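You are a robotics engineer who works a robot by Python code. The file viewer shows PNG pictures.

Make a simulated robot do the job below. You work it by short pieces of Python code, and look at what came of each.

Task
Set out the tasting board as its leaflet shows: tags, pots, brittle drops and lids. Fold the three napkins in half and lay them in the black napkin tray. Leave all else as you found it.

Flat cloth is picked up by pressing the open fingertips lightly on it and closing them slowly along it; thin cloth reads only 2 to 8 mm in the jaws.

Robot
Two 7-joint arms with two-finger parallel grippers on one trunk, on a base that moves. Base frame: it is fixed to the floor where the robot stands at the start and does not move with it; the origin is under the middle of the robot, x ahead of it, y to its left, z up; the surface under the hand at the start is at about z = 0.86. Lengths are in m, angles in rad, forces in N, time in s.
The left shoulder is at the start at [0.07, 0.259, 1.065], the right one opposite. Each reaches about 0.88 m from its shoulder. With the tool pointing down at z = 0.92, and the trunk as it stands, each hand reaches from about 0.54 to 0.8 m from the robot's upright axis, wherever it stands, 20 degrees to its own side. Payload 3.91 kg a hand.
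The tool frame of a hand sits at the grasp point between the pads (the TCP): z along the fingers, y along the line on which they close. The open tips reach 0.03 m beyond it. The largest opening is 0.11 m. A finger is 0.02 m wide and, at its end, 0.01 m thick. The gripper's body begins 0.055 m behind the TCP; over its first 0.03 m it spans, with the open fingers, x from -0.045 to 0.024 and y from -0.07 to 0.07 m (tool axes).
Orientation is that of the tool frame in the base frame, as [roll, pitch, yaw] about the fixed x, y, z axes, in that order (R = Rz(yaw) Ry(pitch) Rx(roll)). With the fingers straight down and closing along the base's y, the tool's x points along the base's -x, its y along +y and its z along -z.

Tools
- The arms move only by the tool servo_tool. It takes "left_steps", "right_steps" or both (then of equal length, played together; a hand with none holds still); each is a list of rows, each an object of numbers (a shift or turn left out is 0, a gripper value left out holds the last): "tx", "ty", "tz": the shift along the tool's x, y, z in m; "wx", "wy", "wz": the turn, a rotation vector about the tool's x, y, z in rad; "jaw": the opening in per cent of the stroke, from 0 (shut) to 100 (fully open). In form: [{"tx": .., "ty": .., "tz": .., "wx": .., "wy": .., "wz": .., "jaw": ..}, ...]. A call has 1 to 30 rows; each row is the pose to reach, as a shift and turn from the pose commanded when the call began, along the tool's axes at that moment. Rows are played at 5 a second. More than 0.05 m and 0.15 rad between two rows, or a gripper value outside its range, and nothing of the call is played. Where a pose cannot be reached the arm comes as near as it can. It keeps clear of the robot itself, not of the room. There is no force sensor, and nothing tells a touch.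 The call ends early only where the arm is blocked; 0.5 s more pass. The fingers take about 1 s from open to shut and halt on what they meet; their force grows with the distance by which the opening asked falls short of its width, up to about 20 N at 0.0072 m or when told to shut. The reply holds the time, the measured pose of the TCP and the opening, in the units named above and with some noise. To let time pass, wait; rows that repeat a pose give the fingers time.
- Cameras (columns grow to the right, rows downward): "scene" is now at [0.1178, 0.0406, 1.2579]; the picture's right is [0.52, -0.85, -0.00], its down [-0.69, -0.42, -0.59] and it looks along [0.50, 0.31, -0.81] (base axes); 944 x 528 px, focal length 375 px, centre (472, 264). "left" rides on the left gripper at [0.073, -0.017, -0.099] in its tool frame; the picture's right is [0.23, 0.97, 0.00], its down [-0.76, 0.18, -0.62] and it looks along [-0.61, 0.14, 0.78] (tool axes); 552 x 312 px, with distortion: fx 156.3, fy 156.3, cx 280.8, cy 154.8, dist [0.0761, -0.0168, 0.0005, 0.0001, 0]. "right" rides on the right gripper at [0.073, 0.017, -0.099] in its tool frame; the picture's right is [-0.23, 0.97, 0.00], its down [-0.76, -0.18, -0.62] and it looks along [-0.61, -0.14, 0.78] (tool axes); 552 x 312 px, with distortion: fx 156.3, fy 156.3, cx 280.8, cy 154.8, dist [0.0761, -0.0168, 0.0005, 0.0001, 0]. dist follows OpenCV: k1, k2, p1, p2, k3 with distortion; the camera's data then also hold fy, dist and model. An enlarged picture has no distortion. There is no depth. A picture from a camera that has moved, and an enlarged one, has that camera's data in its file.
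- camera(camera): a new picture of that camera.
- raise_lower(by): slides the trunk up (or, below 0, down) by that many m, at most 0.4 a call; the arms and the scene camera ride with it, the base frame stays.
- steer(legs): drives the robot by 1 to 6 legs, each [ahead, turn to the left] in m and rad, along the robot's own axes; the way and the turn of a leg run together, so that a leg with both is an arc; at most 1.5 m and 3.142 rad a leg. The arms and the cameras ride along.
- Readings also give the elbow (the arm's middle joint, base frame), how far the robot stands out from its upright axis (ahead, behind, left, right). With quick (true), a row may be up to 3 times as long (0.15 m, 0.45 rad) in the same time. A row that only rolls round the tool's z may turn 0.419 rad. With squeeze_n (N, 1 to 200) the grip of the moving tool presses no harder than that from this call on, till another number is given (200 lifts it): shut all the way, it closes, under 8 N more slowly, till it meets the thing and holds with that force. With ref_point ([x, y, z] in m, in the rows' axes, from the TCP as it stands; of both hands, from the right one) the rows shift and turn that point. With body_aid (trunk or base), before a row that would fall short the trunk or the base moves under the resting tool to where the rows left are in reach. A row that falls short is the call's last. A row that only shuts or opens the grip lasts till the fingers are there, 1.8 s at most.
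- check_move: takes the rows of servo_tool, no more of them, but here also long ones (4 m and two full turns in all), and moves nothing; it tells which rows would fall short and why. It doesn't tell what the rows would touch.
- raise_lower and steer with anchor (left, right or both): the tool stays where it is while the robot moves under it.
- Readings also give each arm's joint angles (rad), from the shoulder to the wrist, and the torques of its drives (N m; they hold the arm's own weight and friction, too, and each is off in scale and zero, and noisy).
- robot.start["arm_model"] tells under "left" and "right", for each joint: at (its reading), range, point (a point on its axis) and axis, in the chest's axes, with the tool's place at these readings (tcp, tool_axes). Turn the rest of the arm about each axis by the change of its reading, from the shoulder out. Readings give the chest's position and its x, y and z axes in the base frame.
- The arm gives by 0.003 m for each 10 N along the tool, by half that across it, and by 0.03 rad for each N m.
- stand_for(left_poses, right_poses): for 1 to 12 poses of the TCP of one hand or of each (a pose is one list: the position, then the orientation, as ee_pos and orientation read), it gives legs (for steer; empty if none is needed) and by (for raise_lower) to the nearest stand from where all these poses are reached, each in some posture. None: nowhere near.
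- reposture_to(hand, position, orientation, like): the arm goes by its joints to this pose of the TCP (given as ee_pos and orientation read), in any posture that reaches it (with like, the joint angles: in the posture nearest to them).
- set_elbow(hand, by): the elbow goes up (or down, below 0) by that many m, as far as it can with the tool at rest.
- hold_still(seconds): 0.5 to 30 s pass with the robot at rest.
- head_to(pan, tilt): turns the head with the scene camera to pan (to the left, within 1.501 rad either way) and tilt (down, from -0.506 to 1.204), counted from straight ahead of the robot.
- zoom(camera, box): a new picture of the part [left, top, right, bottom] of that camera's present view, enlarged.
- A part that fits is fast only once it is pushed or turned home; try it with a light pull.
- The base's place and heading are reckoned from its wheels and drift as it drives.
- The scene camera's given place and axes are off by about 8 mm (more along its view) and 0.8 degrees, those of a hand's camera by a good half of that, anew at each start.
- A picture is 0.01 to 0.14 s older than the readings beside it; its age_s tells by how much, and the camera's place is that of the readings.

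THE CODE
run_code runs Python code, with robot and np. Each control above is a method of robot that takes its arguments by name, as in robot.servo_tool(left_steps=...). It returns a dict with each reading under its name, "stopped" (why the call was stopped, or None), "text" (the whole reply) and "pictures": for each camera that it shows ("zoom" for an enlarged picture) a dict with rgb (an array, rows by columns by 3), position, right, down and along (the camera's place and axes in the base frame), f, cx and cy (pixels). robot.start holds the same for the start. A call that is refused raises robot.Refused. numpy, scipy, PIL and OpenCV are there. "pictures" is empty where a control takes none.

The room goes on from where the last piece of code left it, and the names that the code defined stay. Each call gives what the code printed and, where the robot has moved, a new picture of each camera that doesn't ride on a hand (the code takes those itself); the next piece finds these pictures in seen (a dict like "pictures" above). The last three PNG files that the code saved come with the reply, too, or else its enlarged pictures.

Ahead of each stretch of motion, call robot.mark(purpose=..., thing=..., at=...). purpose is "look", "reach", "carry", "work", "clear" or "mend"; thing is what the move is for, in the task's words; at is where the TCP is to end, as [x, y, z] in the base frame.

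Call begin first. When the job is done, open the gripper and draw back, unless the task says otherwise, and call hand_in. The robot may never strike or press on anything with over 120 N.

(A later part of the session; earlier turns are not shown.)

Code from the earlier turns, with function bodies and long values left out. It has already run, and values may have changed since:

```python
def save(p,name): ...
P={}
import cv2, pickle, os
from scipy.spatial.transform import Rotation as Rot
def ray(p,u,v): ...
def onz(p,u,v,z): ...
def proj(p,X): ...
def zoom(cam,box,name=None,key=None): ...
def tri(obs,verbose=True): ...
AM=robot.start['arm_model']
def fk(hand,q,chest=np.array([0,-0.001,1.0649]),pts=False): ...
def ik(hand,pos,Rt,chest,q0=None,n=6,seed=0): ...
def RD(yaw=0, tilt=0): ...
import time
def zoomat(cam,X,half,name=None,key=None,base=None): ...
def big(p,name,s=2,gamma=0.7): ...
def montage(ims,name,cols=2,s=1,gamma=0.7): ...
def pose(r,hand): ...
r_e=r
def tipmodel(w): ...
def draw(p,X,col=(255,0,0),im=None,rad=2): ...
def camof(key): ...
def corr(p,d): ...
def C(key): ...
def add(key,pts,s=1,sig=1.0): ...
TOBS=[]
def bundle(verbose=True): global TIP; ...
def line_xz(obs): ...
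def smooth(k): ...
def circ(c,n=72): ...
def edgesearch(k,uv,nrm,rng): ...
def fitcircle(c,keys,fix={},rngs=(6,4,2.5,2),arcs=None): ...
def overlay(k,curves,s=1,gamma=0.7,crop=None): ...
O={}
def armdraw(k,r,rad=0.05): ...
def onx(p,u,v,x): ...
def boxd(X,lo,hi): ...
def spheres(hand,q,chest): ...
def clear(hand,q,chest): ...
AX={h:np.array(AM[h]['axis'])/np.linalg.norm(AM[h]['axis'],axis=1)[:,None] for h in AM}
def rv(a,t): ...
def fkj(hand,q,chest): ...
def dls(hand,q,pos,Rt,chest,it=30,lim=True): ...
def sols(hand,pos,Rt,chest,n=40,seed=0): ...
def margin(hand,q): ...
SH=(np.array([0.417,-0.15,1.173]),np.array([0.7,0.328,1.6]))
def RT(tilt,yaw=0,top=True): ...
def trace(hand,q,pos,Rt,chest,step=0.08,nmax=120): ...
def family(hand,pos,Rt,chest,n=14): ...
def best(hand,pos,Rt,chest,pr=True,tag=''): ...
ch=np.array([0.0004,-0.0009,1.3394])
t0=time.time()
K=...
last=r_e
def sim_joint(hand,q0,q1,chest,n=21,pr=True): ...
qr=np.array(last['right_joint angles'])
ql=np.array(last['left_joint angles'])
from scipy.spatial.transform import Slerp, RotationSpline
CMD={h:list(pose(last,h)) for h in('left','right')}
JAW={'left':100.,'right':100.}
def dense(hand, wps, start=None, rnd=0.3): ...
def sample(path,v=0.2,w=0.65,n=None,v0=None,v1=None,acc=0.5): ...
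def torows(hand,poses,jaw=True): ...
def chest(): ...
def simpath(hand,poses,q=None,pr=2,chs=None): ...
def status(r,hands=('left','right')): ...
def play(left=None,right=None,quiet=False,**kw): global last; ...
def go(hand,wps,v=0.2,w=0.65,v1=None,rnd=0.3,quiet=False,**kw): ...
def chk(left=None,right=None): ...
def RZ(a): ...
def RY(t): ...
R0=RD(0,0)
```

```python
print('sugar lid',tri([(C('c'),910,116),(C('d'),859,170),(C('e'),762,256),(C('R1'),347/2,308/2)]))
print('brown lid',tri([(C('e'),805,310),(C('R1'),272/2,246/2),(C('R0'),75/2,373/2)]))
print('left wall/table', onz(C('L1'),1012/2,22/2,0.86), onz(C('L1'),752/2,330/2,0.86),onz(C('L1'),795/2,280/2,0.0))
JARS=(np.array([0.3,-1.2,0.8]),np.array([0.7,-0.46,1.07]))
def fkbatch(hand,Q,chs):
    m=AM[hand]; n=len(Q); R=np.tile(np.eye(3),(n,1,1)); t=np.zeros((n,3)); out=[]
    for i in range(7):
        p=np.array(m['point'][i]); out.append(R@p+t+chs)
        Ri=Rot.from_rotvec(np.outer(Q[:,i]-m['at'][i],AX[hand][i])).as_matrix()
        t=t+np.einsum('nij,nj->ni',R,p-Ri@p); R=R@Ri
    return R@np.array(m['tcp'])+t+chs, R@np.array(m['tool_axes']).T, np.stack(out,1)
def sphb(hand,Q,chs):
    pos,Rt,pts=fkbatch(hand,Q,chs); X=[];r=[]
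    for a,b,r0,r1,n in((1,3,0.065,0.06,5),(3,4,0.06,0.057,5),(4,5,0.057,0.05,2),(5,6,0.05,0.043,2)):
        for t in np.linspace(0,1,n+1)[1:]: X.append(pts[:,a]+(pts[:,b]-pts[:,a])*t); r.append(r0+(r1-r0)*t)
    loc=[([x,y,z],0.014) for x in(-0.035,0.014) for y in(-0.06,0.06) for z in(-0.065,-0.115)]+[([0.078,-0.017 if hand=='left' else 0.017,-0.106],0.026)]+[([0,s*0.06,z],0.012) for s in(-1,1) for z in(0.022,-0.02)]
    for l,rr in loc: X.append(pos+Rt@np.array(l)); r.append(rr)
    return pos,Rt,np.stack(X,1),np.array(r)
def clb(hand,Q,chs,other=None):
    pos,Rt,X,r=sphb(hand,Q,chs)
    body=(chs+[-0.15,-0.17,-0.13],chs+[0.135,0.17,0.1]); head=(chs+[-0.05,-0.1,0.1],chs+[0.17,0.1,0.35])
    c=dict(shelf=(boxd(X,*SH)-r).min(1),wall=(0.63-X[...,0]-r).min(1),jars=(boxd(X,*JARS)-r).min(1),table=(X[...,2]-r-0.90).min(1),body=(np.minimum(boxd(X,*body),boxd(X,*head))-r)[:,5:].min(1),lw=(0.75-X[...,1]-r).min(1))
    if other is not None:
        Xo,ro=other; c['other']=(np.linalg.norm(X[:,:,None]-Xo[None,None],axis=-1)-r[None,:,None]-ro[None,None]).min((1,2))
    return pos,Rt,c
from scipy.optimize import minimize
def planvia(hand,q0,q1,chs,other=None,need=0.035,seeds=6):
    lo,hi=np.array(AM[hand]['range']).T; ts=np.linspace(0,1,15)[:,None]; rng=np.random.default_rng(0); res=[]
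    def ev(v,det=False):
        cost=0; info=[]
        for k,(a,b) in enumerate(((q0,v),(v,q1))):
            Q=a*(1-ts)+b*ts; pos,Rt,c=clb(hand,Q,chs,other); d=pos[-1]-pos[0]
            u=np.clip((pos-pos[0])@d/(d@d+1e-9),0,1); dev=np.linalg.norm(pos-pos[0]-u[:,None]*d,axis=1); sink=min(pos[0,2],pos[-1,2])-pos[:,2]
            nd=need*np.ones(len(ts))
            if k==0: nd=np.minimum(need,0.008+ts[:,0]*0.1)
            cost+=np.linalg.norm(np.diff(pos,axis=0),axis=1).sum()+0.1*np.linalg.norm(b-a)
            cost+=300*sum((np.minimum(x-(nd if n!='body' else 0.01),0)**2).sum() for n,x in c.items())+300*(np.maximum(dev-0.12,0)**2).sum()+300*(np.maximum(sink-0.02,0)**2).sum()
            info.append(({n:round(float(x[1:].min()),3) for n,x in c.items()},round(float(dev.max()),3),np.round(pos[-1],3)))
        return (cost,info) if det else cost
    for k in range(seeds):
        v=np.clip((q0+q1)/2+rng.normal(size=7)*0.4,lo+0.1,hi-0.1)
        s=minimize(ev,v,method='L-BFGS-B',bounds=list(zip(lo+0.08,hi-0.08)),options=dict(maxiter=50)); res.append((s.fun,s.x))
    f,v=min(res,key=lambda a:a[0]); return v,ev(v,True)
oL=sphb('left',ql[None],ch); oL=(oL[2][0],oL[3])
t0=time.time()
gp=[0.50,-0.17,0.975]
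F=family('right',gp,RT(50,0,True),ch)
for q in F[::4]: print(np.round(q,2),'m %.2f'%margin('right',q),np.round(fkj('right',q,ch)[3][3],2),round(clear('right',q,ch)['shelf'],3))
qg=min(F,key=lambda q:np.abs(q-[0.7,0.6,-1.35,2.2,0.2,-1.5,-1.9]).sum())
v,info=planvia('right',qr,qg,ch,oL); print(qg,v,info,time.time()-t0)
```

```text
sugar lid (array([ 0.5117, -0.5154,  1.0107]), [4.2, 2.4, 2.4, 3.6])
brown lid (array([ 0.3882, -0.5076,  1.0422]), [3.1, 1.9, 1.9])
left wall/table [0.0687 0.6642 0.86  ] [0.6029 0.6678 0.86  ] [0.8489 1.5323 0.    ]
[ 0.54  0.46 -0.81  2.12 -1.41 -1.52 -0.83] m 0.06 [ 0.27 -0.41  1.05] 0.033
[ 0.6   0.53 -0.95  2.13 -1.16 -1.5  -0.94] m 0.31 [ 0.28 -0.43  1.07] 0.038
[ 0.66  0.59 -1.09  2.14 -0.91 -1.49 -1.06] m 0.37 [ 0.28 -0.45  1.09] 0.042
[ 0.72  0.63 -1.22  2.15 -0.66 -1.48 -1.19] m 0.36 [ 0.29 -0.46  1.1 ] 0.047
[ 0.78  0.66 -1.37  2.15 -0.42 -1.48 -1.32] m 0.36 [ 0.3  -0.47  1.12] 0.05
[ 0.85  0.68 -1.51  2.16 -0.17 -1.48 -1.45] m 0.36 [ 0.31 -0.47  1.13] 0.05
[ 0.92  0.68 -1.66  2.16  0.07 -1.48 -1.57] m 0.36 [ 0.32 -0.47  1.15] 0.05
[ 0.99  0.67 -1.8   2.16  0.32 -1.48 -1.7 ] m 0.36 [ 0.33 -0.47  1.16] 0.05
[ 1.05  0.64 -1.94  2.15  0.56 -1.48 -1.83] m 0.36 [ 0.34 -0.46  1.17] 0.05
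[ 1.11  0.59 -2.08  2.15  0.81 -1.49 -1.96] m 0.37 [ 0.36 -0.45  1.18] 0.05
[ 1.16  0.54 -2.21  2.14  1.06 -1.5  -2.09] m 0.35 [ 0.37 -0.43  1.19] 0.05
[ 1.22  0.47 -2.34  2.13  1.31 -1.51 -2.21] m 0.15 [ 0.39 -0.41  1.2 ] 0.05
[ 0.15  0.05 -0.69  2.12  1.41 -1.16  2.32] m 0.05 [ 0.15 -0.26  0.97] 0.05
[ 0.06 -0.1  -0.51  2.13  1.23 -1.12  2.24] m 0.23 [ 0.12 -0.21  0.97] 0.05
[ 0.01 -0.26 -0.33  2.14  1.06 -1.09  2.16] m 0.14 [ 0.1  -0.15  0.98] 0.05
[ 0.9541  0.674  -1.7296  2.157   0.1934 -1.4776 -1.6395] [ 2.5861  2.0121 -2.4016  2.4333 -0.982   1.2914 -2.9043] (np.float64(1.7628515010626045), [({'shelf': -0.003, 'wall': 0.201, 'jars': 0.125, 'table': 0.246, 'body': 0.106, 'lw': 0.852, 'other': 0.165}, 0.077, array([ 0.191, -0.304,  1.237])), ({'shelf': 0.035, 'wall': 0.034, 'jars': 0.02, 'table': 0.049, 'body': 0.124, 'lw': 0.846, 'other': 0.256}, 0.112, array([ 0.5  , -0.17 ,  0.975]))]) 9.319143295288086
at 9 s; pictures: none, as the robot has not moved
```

```python
def evalseg(hand,a,b,chs,other=None):
    ts=np.linspace(0,1,25)[:,None]; Q=a*(1-ts)+b*ts; pos,Rt,c=clb(hand,Q,chs,other); d=pos[-1]-pos[0]
    u=np.clip((pos-pos[0])@d/(d@d+1e-9),0,1); dev=np.linalg.norm(pos-pos[0]-u[:,None]*d,axis=1)
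    return {n:round(float(x.min()),3) for n,x in c.items()},round(float(dev.max()),3),round(float(min(pos[0,2],pos[-1,2])-pos[:,2].min()),3),round(float(np.linalg.norm(np.diff(pos,axis=0),axis=1).sum()),3)
out=[]
goals=[]
for gp in([0.47,-0.27,1.0],[0.50,-0.22,0.99],[0.45,-0.2,1.0]):
    for t in (40,50):
        for q in family('right',gp,RT(t,0,True),ch)[::4]:
            if margin('right',q)>0.12: goals.append((gp,t,q))
for vp in([0.36,-0.25,1.28],[0.37,-0.30,1.27],[0.38,-0.30,1.2],[0.34,-0.22,1.3]):
  for yaw in(0,-40):
    ps=sample(dense('right',[(vp,RZ(yaw)@R0)])); qv,ok,mn=simpath('right',ps,pr=0)
    if not ok: print(vp,yaw,'no'); continue
    for gp,t,q in goals:
        c,dev,sink,L=evalseg('right',qv,q,ch,oL); out.append((min(c['shelf'],c['wall']-0.03,c['jars']-0.01,0.06)-0.05*L,vp,yaw,gp,t,np.round(q,2),c,dev,sink,L))
out.sort(key=lambda a:-a[0])
for o in out[:10]: print(o[1:])
```

```text
[0.36, -0.25, 1.28] 0 no
[0.37, -0.3, 1.27] 0 no
[0.38, -0.3, 1.2] 0 no
([0.38, -0.3, 1.2], -40, [0.47, -0.27, 1.0], 50, array([ 1.56,  0.52, -2.32,  2.33, -1.32, -1.36,  0.39]), {'shelf': 0.037, 'wall': 0.099, 'jars': 0.095, 'table': 0.071, 'body': 0.175, 'lw': 0.934, 'other': 0.268}, 0.03, 0.0, 0.235)
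([0.37, -0.3, 1.27], -40, [0.47, -0.27, 1.0], 50, array([ 1.56,  0.52, -2.32,  2.33, -1.32, -1.36,  0.39]), {'shelf': 0.04, 'wall': 0.086, 'jars': 0.095, 'table': 0.074, 'body': 0.171, 'lw': 0.934, 'other': 0.263}, 0.05, 0.0, 0.315)
([0.36, -0.25, 1.28], -40, [0.47, -0.27, 1.0], 50, array([ 1.56,  0.52, -2.32,  2.33, -1.32, -1.36,  0.39]), {'shelf': -0.005, 'wall': 0.089, 'jars': 0.109, 'table': 0.074, 'body': 0.147, 'lw': 0.894, 'other': 0.213}, 0.043, 0.0, 0.321)
([0.34, -0.22, 1.3], 0, [0.47, -0.27, 1.0], 50, array([ 1.56,  0.52, -2.32,  2.33, -1.32, -1.36,  0.39]), {'shelf': -0.026, 'wall': 0.082, 'jars': 0.114, 'table': 0.074, 'body': 0.105, 'lw': 0.871, 'other': 0.197}, 0.051, 0.0, 0.354)
([0.34, -0.22, 1.3], -40, [0.47, -0.27, 1.0], 50, array([ 1.56,  0.52, -2.32,  2.33, -1.32, -1.36,  0.39]), {'shelf': -0.028, 'wall': 0.09, 'jars': 0.115, 'table': 0.074, 'body': 0.111, 'lw': 0.865, 'other': 0.18}, 0.051, 0.0, 0.354)
([0.38, -0.3, 1.2], -40, [0.47, -0.27, 1.0], 50, array([ 0.34,  0.89, -0.84,  2.33, -0.29, -1.33, -1.73]), {'shelf': -0.029, 'wall': 0.07, 'jars': 0.018, 'table': 0.074, 'body': 0.181, 'lw': 0.832, 'other': 0.202}, 0.163, 0.0, 0.417)
([0.38, -0.3, 1.2], -40, [0.47, -0.27, 1.0], 50, array([ 0.3 ,  0.68, -0.46,  2.33, -1.3 , -1.32, -1.08]), {'shelf': -0.033, 'wall': 0.075, 'jars': -0.006, 'table': 0.074, 'body': 0.181, 'lw': 0.862, 'other': 0.218}, 0.127, 0.0, 0.355)
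([0.38, -0.3, 1.2], -40, [0.47, -0.27, 1.0], 50, array([ 0.3 ,  0.8 , -0.63,  2.33, -0.79, -1.33, -1.41]), {'shelf': -0.032, 'wall': 0.074, 'jars': 0.012, 'table': 0.074, 'body': 0.181, 'lw': 0.847, 'other': 0.211}, 0.144, 0.0, 0.383)
([0.38, -0.3, 1.2], -40, [0.47, -0.27, 1.0], 50, array([ 0.38,  0.91, -0.96,  2.33, -0.04, -1.33, -1.89]), {'shelf': -0.03, 'wall': 0.068, 'jars': 0.019, 'table': 0.074, 'body': 0.18, 'lw': 0.823, 'other': 0.198}, 0.173, 0.0, 0.438)
([0.38, -0.3, 1.2], -40, [0.47, -0.27, 1.0], 50, array([ 0.43,  0.93, -1.1 ,  2.33,  0.2 , -1.33, -2.04]), {'shelf': -0.029, 'wall': 0.064, 'jars': 0.019, 'table': 0.074, 'body': 0.18, 'lw': 0.816, 'other': 0.193}, 0.184, 0.0, 0.46)
at 9 s; pictures: none, as the robot has not moved
```

```python
wps=[([0.375,-0.29,1.23],RY(0)@RZ(-50)@R0),([0.41,-0.30,1.08],RY(20)@RZ(-115)@R0),([0.46,-0.285,1.0],RY(48)@RZ(-180)@R0)]
ps=sample(dense('right',wps)); print(len(ps)); q,ok,mn=simpath('right',ps,pr=2); print(ok,mn)
for qq in trace('right',q,ps[-1][0],ps[-1][1],ch)[::3]:
    c=clb('right',qq[None],ch)[2]; print(np.round(qq,2),np.round(fkj('right',qq,ch)[3][3],2),{k:round(float(x[0]),3) for k,x in c.items()})
chk(right=ps)
```

```text
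27
0 [ 0.361 -0.153  1.301] True [ 2.28  0.46 -1.56  2.29 -1.36  0.68 -2.74] elb [ 0.34 -0.4   1.57] shelf 0.005 wall 0.218 tab 0.374 m 0.11
2 [ 0.365 -0.196  1.279] True [ 2.24  0.58 -1.6   2.36 -1.38  0.63 -2.56] elb [ 0.33 -0.44  1.55] shelf -0.012 wall 0.201 tab 0.374 m 0.08
4 [ 0.37  -0.24   1.256] True [ 2.21  0.7  -1.66  2.4  -1.42  0.58 -2.41] elb [ 0.32 -0.48  1.52] shelf 0.029 wall 0.186 tab 0.374 m 0.05
6 [ 0.375 -0.278  1.23 ] True [ 2.17  0.8  -1.71  2.42 -1.45  0.49 -2.26] elb [ 0.31 -0.51  1.5 ] shelf 0.066 wall 0.175 tab 0.374 m 0.01
8 [ 0.382 -0.291  1.201] True [ 2.11  0.87 -1.74  2.46 -1.43  0.35 -2.04] elb [ 0.3  -0.53  1.47] shelf 0.069 wall 0.171 tab 0.350 m 0.04
10 [ 0.389 -0.294  1.169] True [ 2.03  0.9  -1.77  2.5  -1.39  0.16 -1.78] elb [ 0.31 -0.54  1.45] shelf 0.059 wall 0.172 tab 0.312 m 0.02
12 [ 0.397 -0.296  1.136] True [ 2.13  0.85 -2.09  2.51 -1.19 -0.08 -1.54] elb [ 0.31 -0.53  1.47] shelf 0.054 wall 0.177 tab 0.272 m 0.00
14 [ 0.405 -0.298  1.103] True [ 2.14  0.77 -2.32  2.51 -1.03 -0.32 -1.3 ] elb [ 0.32 -0.51  1.48] shelf 0.057 wall 0.174 tab 0.233 m 0.00
16 [ 0.415 -0.298  1.075] True [ 2.04  0.74 -2.36  2.5  -1.01 -0.51 -1.06] elb [ 0.34 -0.5   1.45] shelf 0.066 wall 0.172 tab 0.198 m 0.02
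18 [ 0.424 -0.296  1.058] True [ 1.95  0.79 -2.36  2.49 -0.94 -0.69 -0.92] elb [ 0.34 -0.51  1.42] shelf 0.082 wall 0.174 tab 0.173 m 0.03
20 [ 0.434 -0.293  1.041] True [ 1.85  0.82 -2.36  2.46 -0.85 -0.88 -0.8 ] elb [ 0.34 -0.52  1.39] shelf 0.098 wall 0.169 tab 0.150 m 0.05
22 [ 0.445 -0.29   1.024] True [ 1.72  0.84 -2.33  2.43 -0.74 -1.07 -0.71] elb [ 0.34 -0.53  1.36] shelf 0.106 wall 0.168 tab 0.130 m 0.08
24 [ 0.455 -0.286  1.008] True [ 1.54  0.89 -2.23  2.38 -0.56 -1.23 -0.74] elb [ 0.33 -0.54  1.31] shelf 0.106 wall 0.171 tab 0.113 m 0.13
26 [ 0.46  -0.285  1.   ] True [ 1.24  1.   -1.95  2.35 -0.3  -1.29 -1.08] elb [ 0.28 -0.56  1.25] shelf 0.107 wall 0.173 tab 0.105 m 0.16
True {'shelf': -0.012, 'wall': 0.168, 'table': 0.105, 'm': 0.0}
[ 0.64  0.85 -0.92  2.36 -1.46 -1.28 -0.55] [ 0.24 -0.53  1.13] {'shelf': 0.105, 'wall': 0.142, 'jars': 0.024, 'table': 0.073, 'body': 0.181, 'lw': 0.961}
[ 0.71  0.9  -1.06  2.36 -1.3  -1.28 -0.61] [ 0.25 -0.54  1.16] {'shelf': 0.105, 'wall': 0.142, 'jars': 0.037, 'table': 0.073, 'body': 0.181, 'lw': 0.961}
[ 0.8   0.94 -1.2   2.36 -1.14 -1.29 -0.68] [ 0.25 -0.55  1.17] {'shelf': 0.105, 'wall': 0.142, 'jars': 0.05, 'table': 0.073, 'body': 0.181, 'lw': 0.961}
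[ 0.88  0.97 -1.34  2.36 -0.98 -1.29 -0.75] [ 0.26 -0.56  1.19] {'shelf': 0.105, 'wall': 0.142, 'jars': 0.06, 'table': 0.073, 'body': 0.181, 'lw': 0.961}
[ 0.96  0.99 -1.48  2.36 -0.82 -1.29 -0.82] [ 0.26 -0.56  1.21] {'shelf': 0.105, 'wall': 0.142, 'jars': 0.067, 'table': 0.073, 'body': 0.181, 'lw': 0.961}
[ 1.05  1.   -1.62  2.36 -0.66 -1.29 -0.9 ] [ 0.27 -0.56  1.22] {'shelf': 0.105, 'wall': 0.142, 'jars': 0.07, 'table': 0.073, 'body': 0.181, 'lw': 0.961}
[ 1.13  1.01 -1.76  2.35 -0.51 -1.29 -0.98] [ 0.27 -0.56  1.24] {'shelf': 0.105, 'wall': 0.142, 'jars': 0.073, 'table': 0.073, 'body': 0.181, 'lw': 0.961}
[ 1.21  1.   -1.9   2.35 -0.35 -1.29 -1.06] [ 0.28 -0.56  1.25] {'shelf': 0.105, 'wall': 0.142, 'jars': 0.075, 'table': 0.073, 'body': 0.181, 'lw': 0.961}
[ 1.29  0.99 -2.04  2.35 -0.19 -1.29 -1.14] [ 0.29 -0.56  1.26] {'shelf': 0.105, 'wall': 0.142, 'jars': 0.074, 'table': 0.073, 'body': 0.181, 'lw': 0.961}
[ 1.36  0.97 -2.17  2.35 -0.02 -1.29 -1.22] [ 0.3  -0.56  1.27] {'shelf': 0.105, 'wall': 0.142, 'jars': 0.072, 'table': 0.073, 'body': 0.181, 'lw': 0.961}
[ 1.42  0.94 -2.3   2.35  0.15 -1.29 -1.31] [ 0.31 -0.55  1.28] {'shelf': 0.105, 'wall': 0.142, 'jars': 0.071, 'table': 0.073, 'body': 0.181, 'lw': 0.961}
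[ 1.47  0.9  -2.42  2.35  0.32 -1.29 -1.4 ] [ 0.32 -0.55  1.29] {'shelf': 0.105, 'wall': 0.142, 'jars': 0.069, 'table': 0.073, 'body': 0.181, 'lw': 0.961}
[ 1.51  0.86 -2.54  2.35  0.51 -1.29 -1.49] [ 0.33 -0.54  1.3 ] {'shelf': 0.105, 'wall': 0.142, 'jars': 0.067, 'table': 0.073, 'body': 0.181, 'lw': 0.961}
every row is in reach
at 9 s; pictures: scene
```

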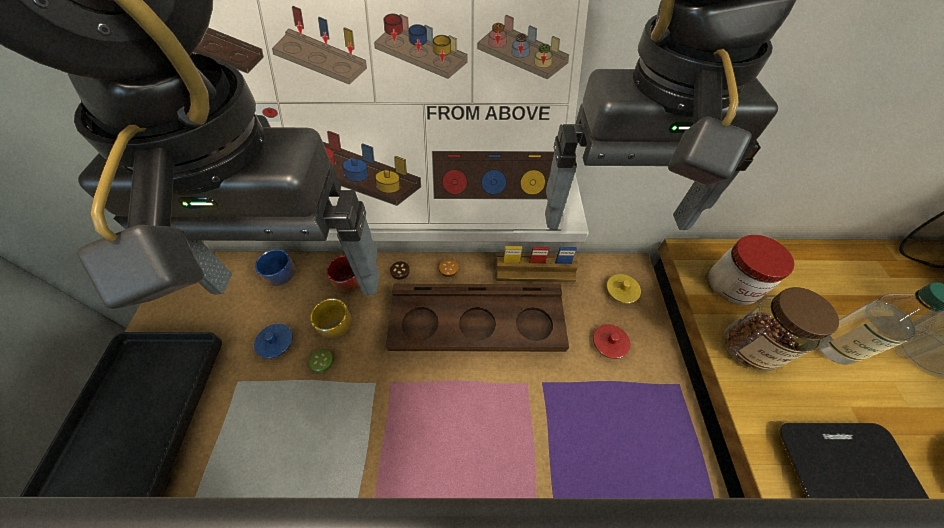

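```python
wps=[([0.368,-0.29,1.24],RY(0)@RZ(-42)@R0,85),([0.41,-0.30,1.08],RY(20)@RZ(-115)@R0,60),([0.46,-0.285,1.0],RY(48)@RZ(-180)@R0,40)]
ps=sample(dense('right',wps)); print(len(ps),simpath('right',ps,pr=0)); chk(right=ps)
robot.mark(purpose="reach", thing="red tag", at=[0.46,-0.285,1.0])
r=play(right=ps)
P['R2']=robot.camera(camera='right')['pictures']['right']; big(P['R2'],'z0.png')
```

```text
27 (array([ 1.318 ,  0.9833, -2.0898,  2.3531, -0.129 , -1.2946, -1.1679]), True, {'shelf': -0.002, 'wall': 0.168, 'table': 0.105, 'm': 0.0})
every row is in reach
t 15.7 stopped None ["right joints allow a turn about the tool's z of: [4.887, -2.443]"] chest [0.0003, -0.0008, 1.3409]
right [ 0.4607 -0.2847  1.0006] err [0.7 0.3 0.6] [ 0.001  0.002 -0.001] w 0.044 q [ 1.18  1.   -1.83  2.35 -0.46 -1.29 -0.99] elb [0.279, -0.564, 1.245] shelf 0.106
at 16 s; pictures: scene, z0.png
```

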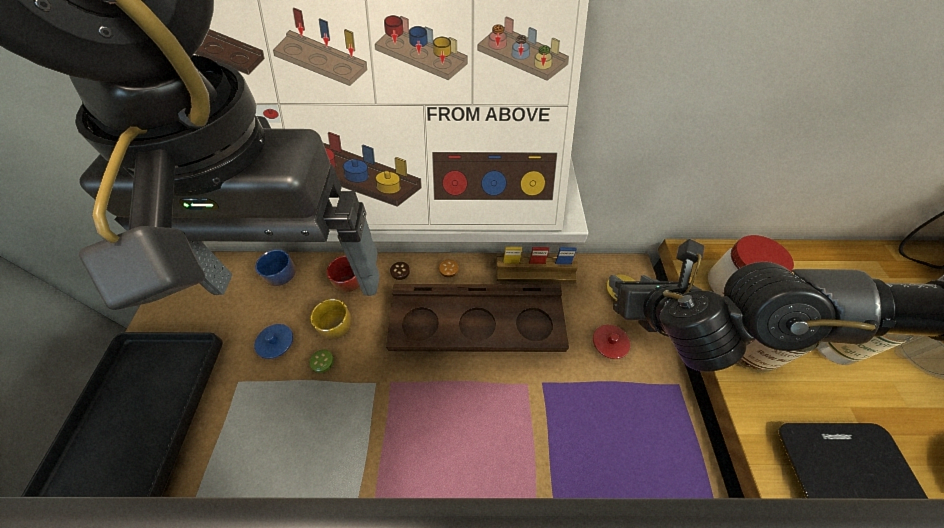

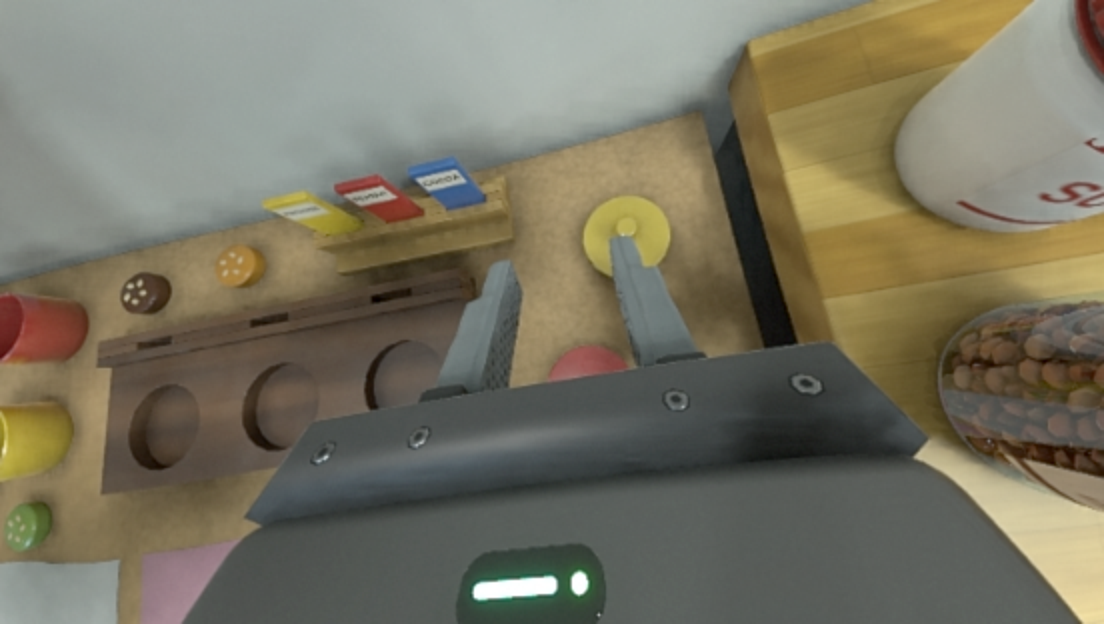

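```python
def rect(cx,cy,z,dx,dy): return np.array([[cx+dx/2,cy+dy/2,z],[cx+dx/2,cy-dy/2,z],[cx-dx/2,cy-dy/2,z],[cx-dx/2,cy+dy/2,z]])
SL={'L':[0.517,0.0898],'M':[0.517,-0.0203],'R':[0.517,-0.1305]}
TG={'y':[0.5845,-0.0931],'r':[0.5843,-0.1484],'b':[0.584,-0.2037]}
def model():
    return [circ(c) for c in O.values()]+[rect(*s,0.8905,0.007,0.036) for s in SL.values()]+[rect(*s,0.94,0.005,0.034) for s in TG.values()]
zoomat('right',[0.58,-0.148,0.925],70,key='R2_tags',base=P['R2'])
zoomat('right',[0.51,-0.12,0.89],50,key='R2_slotR',base=P['R2'])
zoomat('right',[0.49,0.03,0.885],70,key='R2_slotLM',base=P['R2'])
zoomat('right',[0.51,-0.305,0.92],55,key='R2_tips',base=P['R2'])
P['f']=seen['scene']
zoom('scene',[300,245,400,305],None,'f_rpot')
montage([overlay(k,model(),s=1.6) for k in('R2_tags','R2_slotR','R2_slotLM','R2_tips')],'z0.png',gamma=1)
montage([overlay('f_rpot',model())],'z1.png',gamma=1,cols=1)
```

```text
at 16 s; pictures: z0.png, z1.png
```

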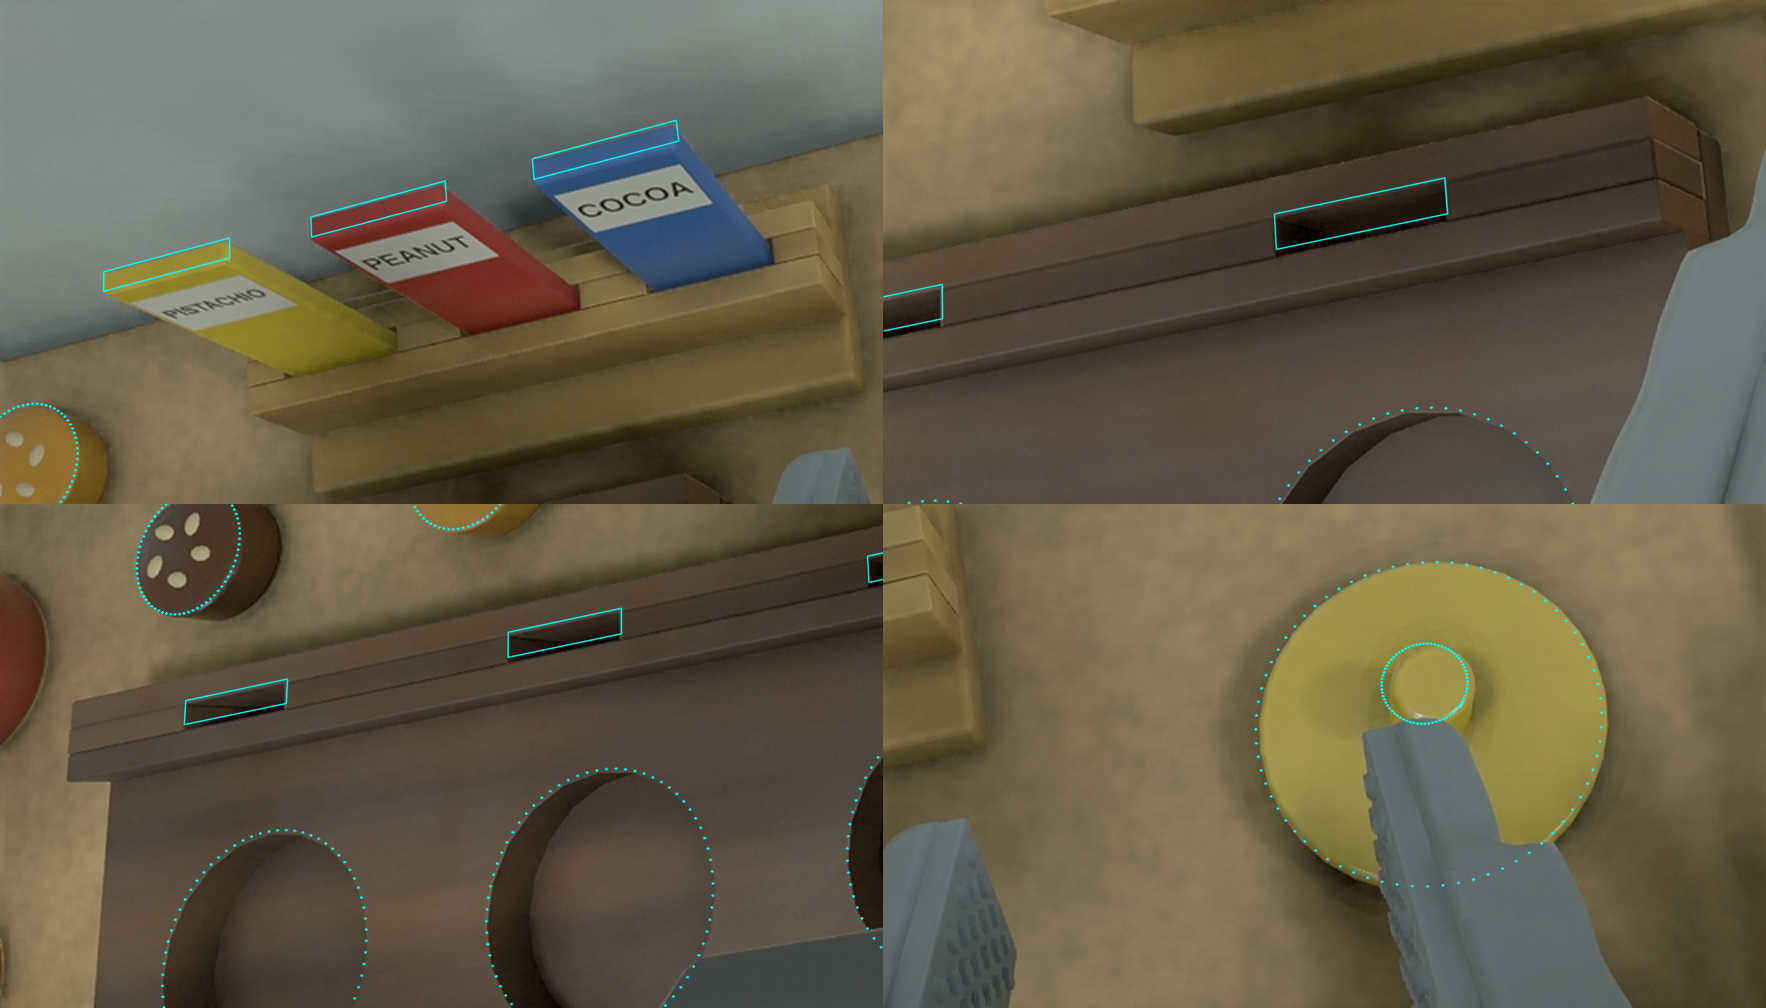

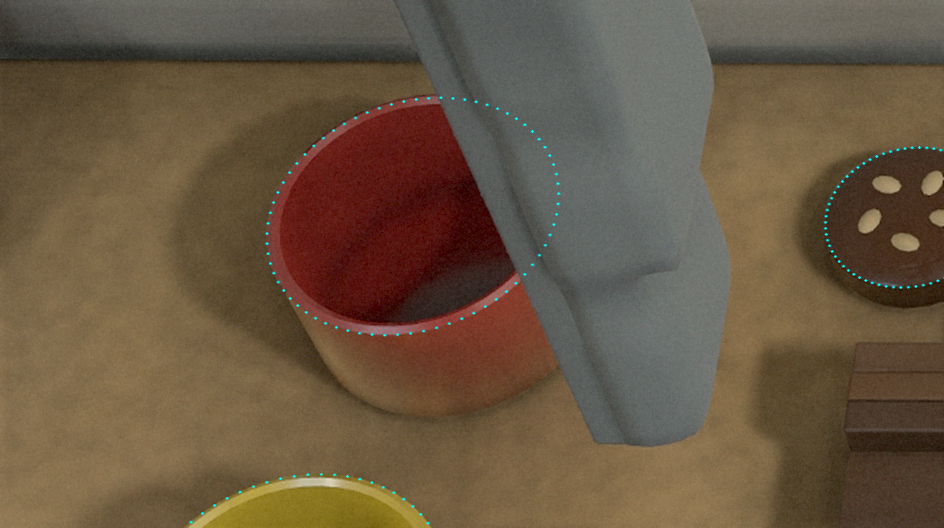

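```python
a=P['s']['rgb'][0:120,820:944]; b=P['c']['rgb'][0:40,530:610]; c_=P['a']['rgb'][280:340,480:640]
montage([cv2.resize(a,None,fx=6,fy=6,interpolation=cv2.INTER_CUBIC),cv2.resize(b,None,fx=9,fy=9,interpolation=cv2.INTER_CUBIC)],'z0.png')
montage([P[k]['rgb'] for k in('R2_tags','R2_slotR','R2_slotLM')],'z1.png',s=1.6,gamma=0.6)
z=zoom('right',[100,0,400,110]); big(z,'z2.png')
```

```text
at 16 s; pictures: z0.png, z1.png, z2.png
```

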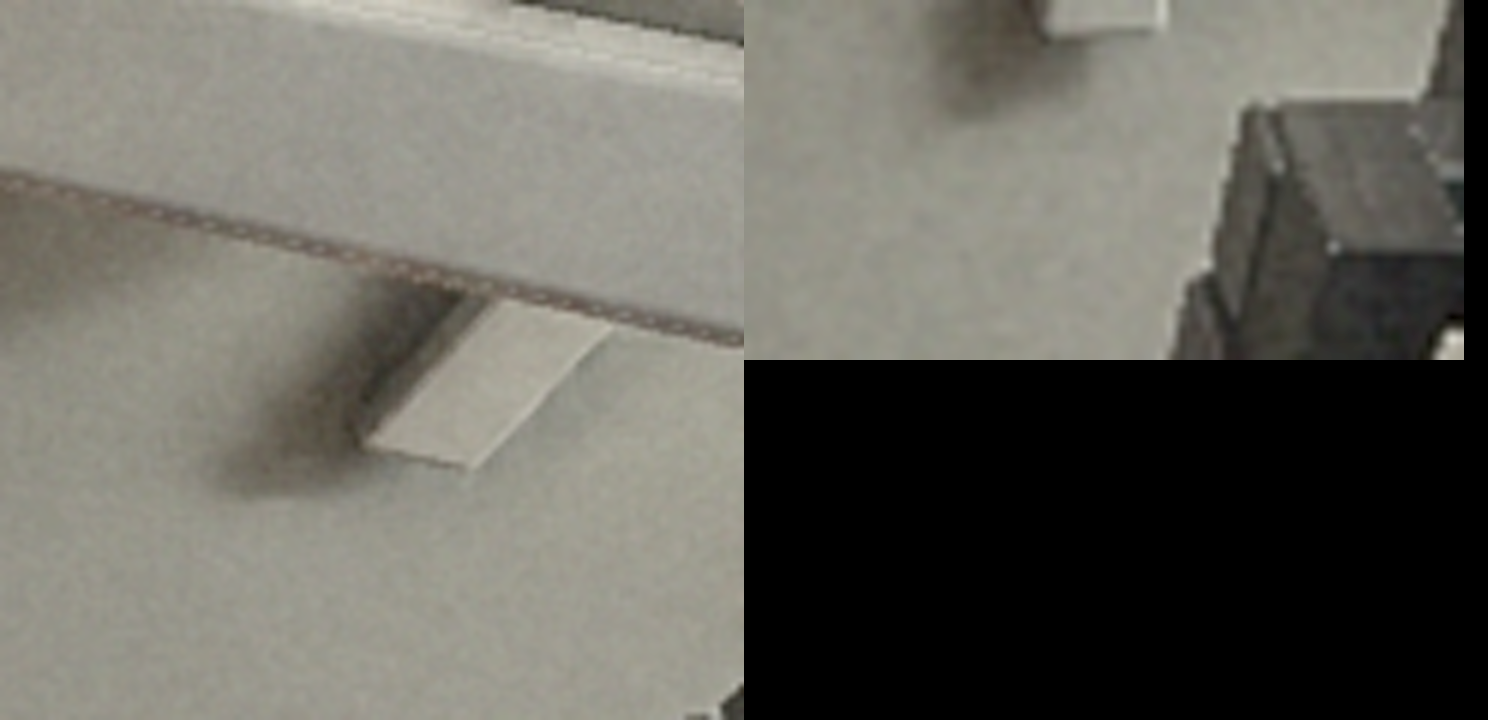

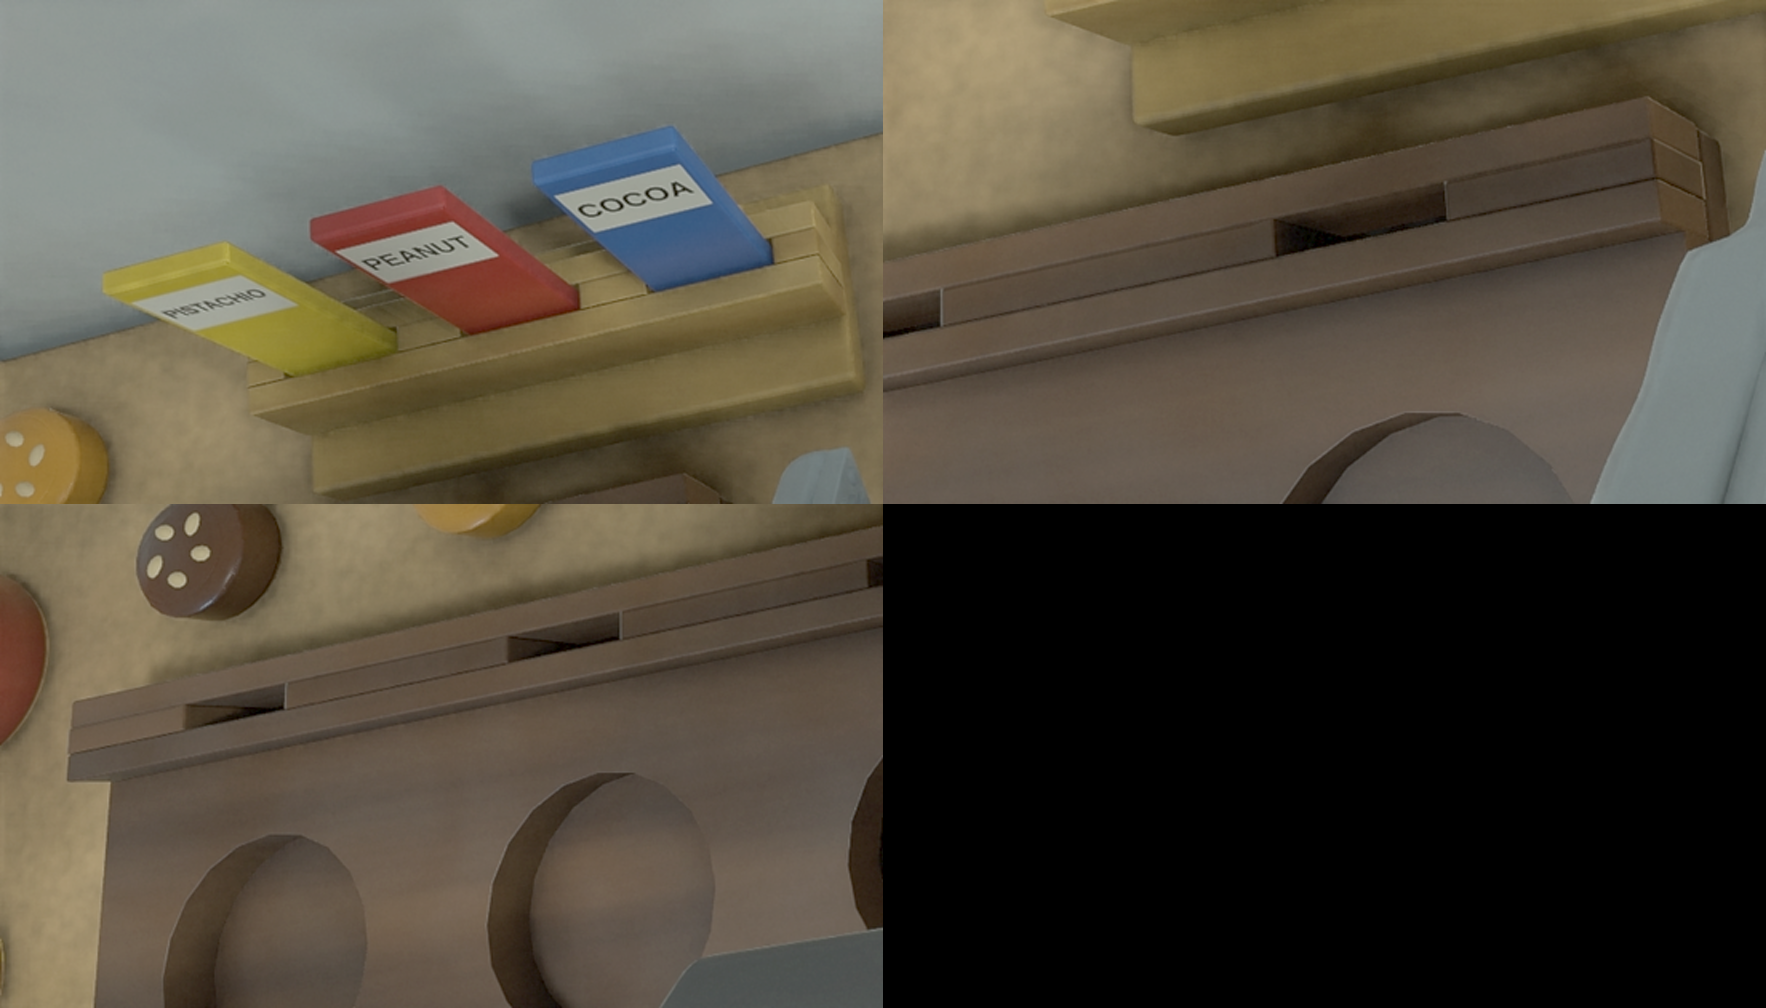

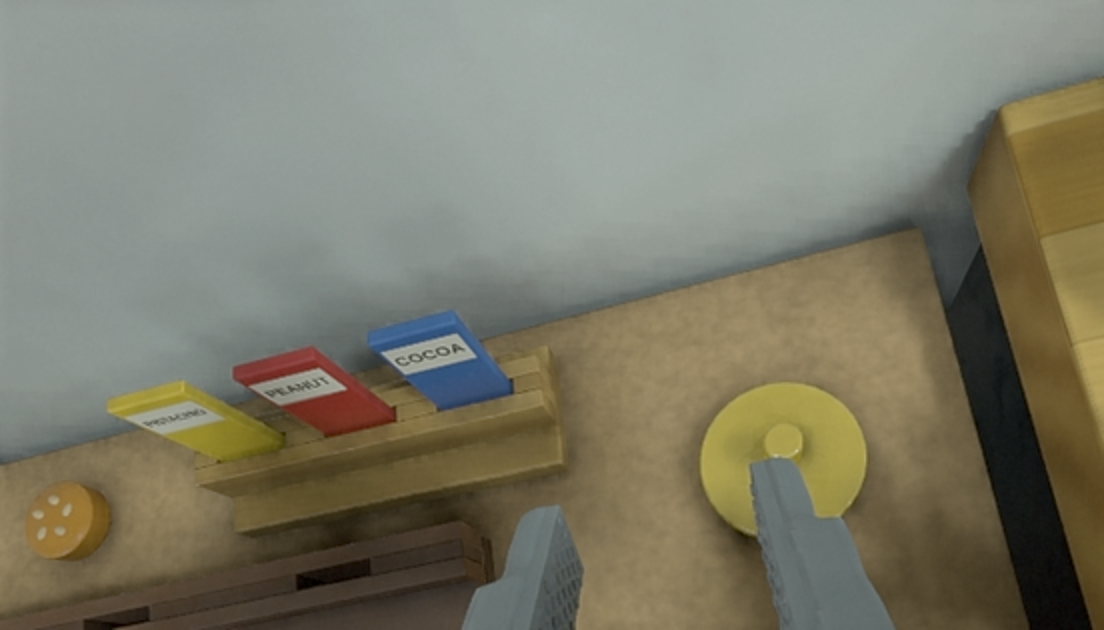

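```python
add('R2_slotR',dict(Rfl=(391,218),Rnl=(392,255),Rfr=(562,181),Rnr=(564,219),Mfr=(58,288),Mnr=(59,326)),s=1.6,sig=0.8)
add('R2_slotLM',dict(Lfl=(185,200),Lnl=(184,225),Lfr=(286,179),Lnr=(285,205),Mfl=(508,131),Mnl=(508,158),Mfr=(619,108),Mnr=(620,135),Rfl=(866,55),Rnl=(868,83),dark=(172,47)),s=1.6,sig=0.8)
add('R2_tags',dict(Ytl=(104,271),Ytr=(228,241),Btl=(533,160),Btr=(673,124)),s=1.6,sig=1.5)
prr=pose(last,'right')
TOBS.append(('R2_tips',prr,0.044,1,-1,(963-883)/1.6,(818-504)/1.6,3.0))
TOBS.append(('R2_tips',prr,0.044,-1,-1,(1017-883)/1.6,(955-504)/1.6,3.0))
TOBS.append(('R2_tips',prr,0.044,1,1,(1363-883)/1.6,(733-504)/1.6,3.0))
bundle()
RTAG=RT(48); zt=RTAG[:,2]
def tagtcp(x,y,zc=0.926): return np.array([x,y,zc])-0.018*zt
g=tagtcp(0.5838,-0.1484); s_=tagtcp(0.5165,0.0898)
up=np.array([0,0,1.])
q=None
for w0,wps in [(None,[(g-0.03*zt,RTAG)]),(g-0.03*zt,[(g,),(g+0.03*up,),(g+0.03*up+[-0.06,0.03,0],),(s_+0.03*up,),(s_,)])]:
    ps=sample(dense('right',wps,start=None if w0 is None else (w0,RTAG,40))); q,ok,mn=simpath('right',ps,q,pr=2); print(ok,mn)
```

```text
cost 98.44585260789077 363 tip [-0.0003  0.0009  0.    ]
scene [ 0.005  -0.0035 -0.0086 -0.0168  0.0041 -0.0056] [0.0004 0.0005 0.0006 0.0007 0.0007 0.0008]
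left [-0.002  -0.0022 -0.0014 -0.0069  0.0068  0.0053] [0.0003 0.0005 0.0007 0.001  0.0009 0.0012]
right [-0.0015 -0.0012 -0.0008  0.0016  0.0053  0.0053] [0.0003 0.0005 0.0008 0.001  0.0007 0.0011]
L0_board 1.95; L0_pots 0.34; L1_board 0.67; L1_pots 0.81; R0_board 1.16; R1_board 0.33; R2_slotLM 0.34; R2_slotR 0.25; R2_tags 0.35; c 0.6; c_board 0.63; c_pots 0.25; d 0.54; d_board 0.61; e 0.92; e_board 0.81; e_pots 0.28; s 1.28; ('left_tip-1', 1, -1) 0.83; ('left_tip-1', -1, -1) 1.76; ('left_tip1', 1, 1) 1.34; ('left_tip1', -1, 1) 2.34; ('right_tip-1', 1, -1) 2.31; ('right_tip-1', -1, -1) 1.05; ('right_tip1', 1, 1) 3.56; ('right_tip1', -1, 1) 2.95; ('e_left_tip-1', 1, -1) 1.07; ('e_left_tip1', 1, 1) 1.0; ('e_left_tip1', -1, 1) 1.42; ('e_right_tip-1', 1, -1) 0.76; ('e_right_tip-1', -1, -1) 1.28; ('e_right_tip1', 1, 1) 0.75; ('R2_tips', 1, -1) 2.98; ('R2_tips', -1, -1) 4.28; ('R2_tips', 1, 1) 3.94; 
BNL [0.3951 0.1488 0.8827] [0.0008 0.0005 0.0013]
BNR [ 0.3973 -0.1898  0.8812] [0.0006 0.0005 0.0012]
Btl [ 0.5869 -0.1868  0.9395] [0.0007 0.0003 0.0009]
Btr [ 0.586  -0.2202  0.9401] [0.0008 0.0004 0.0009]
Lfl [0.5208 0.1081 0.8904] [0.0006 0.0004 0.0009]
Lfr [0.5207 0.0723 0.8904] [0.0006 0.0004 0.0009]
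Lnl [0.5135 0.108  0.8902] [0.0006 0.0004 0.0009]
Lnr [0.5132 0.0721 0.8904] [0.0006 0.0004 0.0009]
Mfl [ 0.5208 -0.0022  0.8903] [0.0005 0.0003 0.0009]
Mfr [ 0.5205 -0.0382  0.8906] [0.0005 0.0003 0.0008]
Mnl [ 0.5133 -0.0023  0.8903] [0.0005 0.0003 0.0009]
Mnr [ 0.513  -0.0381  0.8905] [0.0005 0.0003 0.0008]
Rfl [ 0.5204 -0.1125  0.8907] [0.0005 0.0003 0.0008]
Rfr [ 0.5204 -0.1487  0.8908] [0.0005 0.0003 0.0008]
Rnl [ 0.5131 -0.1123  0.8905] [0.0005 0.0003 0.0008]
Rnr [ 0.5131 -0.1485  0.8907] [0.0005 0.0003 0.0008]
Ytl [ 0.5879 -0.0761  0.9397] [0.0007 0.0003 0.0009]
Ytr [ 0.5871 -0.1099  0.94  ] [0.0007 0.0004 0.0009]
dark [0.5772 0.1459 0.8736] [0.0007 0.0005 0.001 ]
gfl [0.3387 0.4154 0.8588] [0.0012 0.0021 0.0028]
gfr [0.3374 0.1649 0.8591] [0.0009 0.0006 0.0027]
green [0.3757 0.2689 0.8722] [0.0009 0.0009 0.0018]
orange [0.5833 0.041  0.8746] [0.0014 0.0004 0.0017]
pfl [0.3396 0.1392 0.8545] [0.001  0.0005 0.0028]
pfr [ 0.3364 -0.1098  0.8603] [0.001  0.0007 0.0025]
vfl [ 0.338  -0.1367  0.861 ] [0.001  0.0008 0.0026]
vfr [ 0.3361 -0.3844  0.8611] [0.0028 0.0049 0.0061]
0 [ 0.47  -0.269  0.995] True [ 1.39  0.83 -2.06  2.31 -0.7  -1.3  -0.56] elb [ 0.34 -0.52  1.28] shelf 0.098 wall 0.162 tab 0.101 m 0.20
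2 [ 0.511 -0.206  0.976] True [ 1.46  0.46 -2.13  2.13 -1.13 -1.23  0.07] elb [ 0.42 -0.41  1.29] shelf -0.002 wall 0.122 tab 0.081 m 0.33
4 [ 0.542 -0.158  0.961] True [ 1.44  0.34 -2.11  1.96 -1.06 -1.16 -0.01] elb [ 0.43 -0.36  1.28] shelf -0.043 wall 0.091 tab 0.067 m 0.41
5 [ 0.548 -0.148  0.958] True [ 1.44  0.32 -2.1   1.92 -1.04 -1.15 -0.03] elb [ 0.43 -0.35  1.28] shelf -0.043 wall 0.084 tab 0.064 m 0.43
True {'shelf': -0.043, 'wall': 0.084, 'table': 0.064, 'm': 0.199}
0 [ 0.562 -0.148  0.946] True [ 1.44  0.32 -2.16  1.86 -0.86 -1.12 -0.17] elb [ 0.43 -0.35  1.28] shelf -0.029 wall 0.071 tab 0.051 m 0.41
2 [ 0.533 -0.13   0.968] True [ 1.39  0.25 -2.    1.94 -1.36 -1.17  0.22] elb [ 0.43 -0.33  1.26] shelf -0.051 wall 0.099 tab 0.074 m 0.11
4 [ 0.509 -0.064  0.968] True [ 1.51 -0.11 -2.25  1.9  -1.47 -1.    0.71] elb [ 0.44 -0.2   1.3 ] shelf -0.054 wall 0.124 tab 0.074 m 0.00
6 [0.506 0.012 0.968] True [ 1.49 -0.28 -2.19  1.71 -1.46 -0.9   0.65] elb [ 0.42 -0.13  1.29] shelf -0.068 wall 0.127 tab 0.074 m 0.01
8 [0.503 0.083 0.968] True [ 1.44 -0.4  -2.11  1.48 -1.44 -0.86  0.51] elb [ 0.4  -0.09  1.28] shelf -0.046 wall 0.129 tab 0.073 m 0.00
10 [0.503 0.09  0.938] True [ 1.35 -0.4  -2.12  1.38 -1.38 -0.92  0.4 ] elb [ 0.4  -0.09  1.25] shelf -0.039 wall 0.129 tab 0.044 m 0.00
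True {'shelf': -0.068, 'wall': 0.066, 'table': 0.044, 'm': 0.0}
at 16 s; pictures: none, as the robot has not moved
```

```python
qn=np.array(last['right_joint angles']); qn,_=dls('right',qn,*CMD['right'],chest())
full=sample(dense('right',[(g-0.03*zt,RTAG)]))+sample(dense('right',[(g,),(g+0.03*up,),(g+0.03*up+[-0.06,0.03,0],),(s_+0.03*up,),(s_,)],start=(g-0.03*zt,RTAG,40)))
for qq in trace('right',qn,*CMD['right'],chest())[::3]:
    q,ok,mn=simpath('right',full,qq,pr=0); print(np.round(qq,2),np.round(fkj('right',qq,ch)[3][3],3),ok,mn,np.round(q,2))
mid=np.array([0.485,-0.24,0.99])
q1,ok,mn=simpath('right',sample(dense('right',[(mid,RTAG)])),pr=0); print(mn,q1)
full2=sample(dense('right',[(g-0.03*zt,RTAG)],start=(mid,RTAG,40)))+full[6:]
for qq in trace('right',q1,mid,RTAG,chest())[::3]:
    q,ok,mn=simpath('right',full2,qq,pr=0); print(np.round(qq,2),np.round(fkj('right',qq,ch)[3][3],3),ok,mn,np.round(q,2),clb('right',qq[None],ch)[2]['jars'])
```

```text
[ 0.55  0.83 -0.8   2.36 -1.44 -1.28 -0.66] [ 0.23  -0.525  1.118] True {'shelf': -0.022, 'wall': 0.066, 'table': 0.044, 'm': 0.0} [ 0.87 -0.15 -1.39  1.42 -1.26 -1.56 -0.49]
[ 0.62  0.89 -0.94  2.36 -1.27 -1.28 -0.71] [ 0.235 -0.538  1.14 ] True {'shelf': -0.023, 'wall': 0.066, 'table': 0.044, 'm': 0.0} [ 0.87 -0.15 -1.39  1.42 -1.26 -1.56 -0.49]
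[ 0.7   0.93 -1.08  2.36 -1.11 -1.28 -0.77] [ 0.241 -0.549  1.159] True {'shelf': -0.023, 'wall': 0.066, 'table': 0.044, 'm': 0.0} [ 0.87 -0.15 -1.39  1.42 -1.26 -1.56 -0.49]
[ 0.78  0.97 -1.22  2.35 -0.95 -1.29 -0.84] [ 0.246 -0.556  1.177] True {'shelf': -0.023, 'wall': 0.066, 'table': 0.044, 'm': 0.0} [ 0.87 -0.15 -1.39  1.42 -1.26 -1.56 -0.49]
[ 0.87  0.99 -1.37  2.35 -0.8  -1.29 -0.9 ] [ 0.251 -0.562  1.194] True {'shelf': -0.068, 'wall': 0.066, 'table': 0.044, 'm': 0.0} [ 1.35 -0.4  -2.12  1.38 -1.38 -0.92  0.4 ]
[ 0.96  1.01 -1.51  2.35 -0.65 -1.29 -0.97] [ 0.257 -0.565  1.21 ] True {'shelf': -0.068, 'wall': 0.066, 'table': 0.044, 'm': 0.0} [ 1.35 -0.4  -2.12  1.38 -1.38 -0.92  0.4 ]
[ 1.05  1.02 -1.66  2.35 -0.5  -1.29 -1.04] [ 0.263 -0.567  1.225] True {'shelf': -0.068, 'wall': 0.066, 'table': 0.044, 'm': 0.0} [ 1.35 -0.4  -2.12  1.38 -1.38 -0.92  0.4 ]
[ 1.14  1.02 -1.81  2.35 -0.35 -1.29 -1.11] [ 0.271 -0.567  1.238] True {'shelf': -0.068, 'wall': 0.066, 'table': 0.044, 'm': 0.0} [ 1.35 -0.4  -2.12  1.38 -1.38 -0.92  0.4 ]
[ 1.22  1.01 -1.95  2.35 -0.19 -1.29 -1.18] [ 0.279 -0.566  1.251] True {'shelf': -0.068, 'wall': 0.066, 'table': 0.044, 'm': 0.0} [ 1.35 -0.4  -2.12  1.38 -1.38 -0.92  0.4 ]
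[ 1.3   0.99 -2.1   2.35 -0.03 -1.29 -1.26] [ 0.288 -0.562  1.263] True {'shelf': -0.068, 'wall': 0.066, 'table': 0.044, 'm': 0.0} [ 1.35 -0.4  -2.12  1.38 -1.38 -0.92  0.4 ]
[ 1.37  0.96 -2.23  2.35  0.13 -1.29 -1.33] [ 0.298 -0.557  1.274] True {'shelf': -0.067, 'wall': 0.066, 'table': 0.044, 'm': 0.0} [ 1.35 -0.4  -2.12  1.38 -1.38 -0.92  0.4 ]
[ 1.43  0.92 -2.37  2.35  0.3  -1.29 -1.41] [ 0.31  -0.55   1.283] True {'shelf': -0.067, 'wall': 0.066, 'table': 0.044, 'm': 0.0} [ 1.35 -0.4  -2.12  1.38 -1.38 -0.92  0.4 ]
[ 1.48  0.88 -2.49  2.35  0.48 -1.29 -1.5 ] [ 0.323 -0.54   1.292] True {'shelf': -0.067, 'wall': 0.066, 'table': 0.044, 'm': 0.0} [ 1.35 -0.4  -2.12  1.38 -1.38 -0.92  0.4 ]
{'shelf': 0.024, 'wall': 0.147, 'table': 0.095, 'm': 0.191} [ 1.5866  0.433  -2.343   2.2557 -1.1639 -1.2687  0.2947]
[ 1.69  0.3  -2.55  2.26 -1.   -1.26  0.37] [ 0.438 -0.356  1.356] True {'shelf': -0.067, 'wall': 0.066, 'table': 0.044, 'm': 0.0} [ 1.35 -0.4  -2.12  1.38 -1.38 -0.92  0.4 ] [0.1459]
[ 1.61  0.4  -2.4   2.26 -1.12 -1.27  0.31] [ 0.427 -0.39   1.332] True {'shelf': -0.068, 'wall': 0.066, 'table': 0.044, 'm': 0.0} [ 1.35 -0.4  -2.12  1.38 -1.38 -0.92  0.4 ] [0.1459]
[ 1.53  0.49 -2.24  2.25 -1.24 -1.27  0.26] [ 0.415 -0.417  1.305] True {'shelf': -0.068, 'wall': 0.066, 'table': 0.044, 'm': 0.0} [ 1.35 -0.4  -2.12  1.38 -1.38 -0.92  0.4 ] [0.1459]
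[ 1.43  0.56 -2.07  2.25 -1.35 -1.28  0.21] [ 0.4   -0.438  1.277] True {'shelf': -0.068, 'wall': 0.066, 'table': 0.044, 'm': 0.0} [ 1.35 -0.4  -2.12  1.38 -1.38 -0.92  0.4 ] [0.14]
[ 1.32  0.61 -1.9   2.25 -1.47 -1.29  0.17] [ 0.385 -0.453  1.249] True {'shelf': -0.068, 'wall': 0.066, 'table': 0.044, 'm': 0.0} [ 1.35 -0.4  -2.12  1.38 -1.38 -0.92  0.4 ] [0.1145]
at 16 s; pictures: none, as the robot has not moved
```

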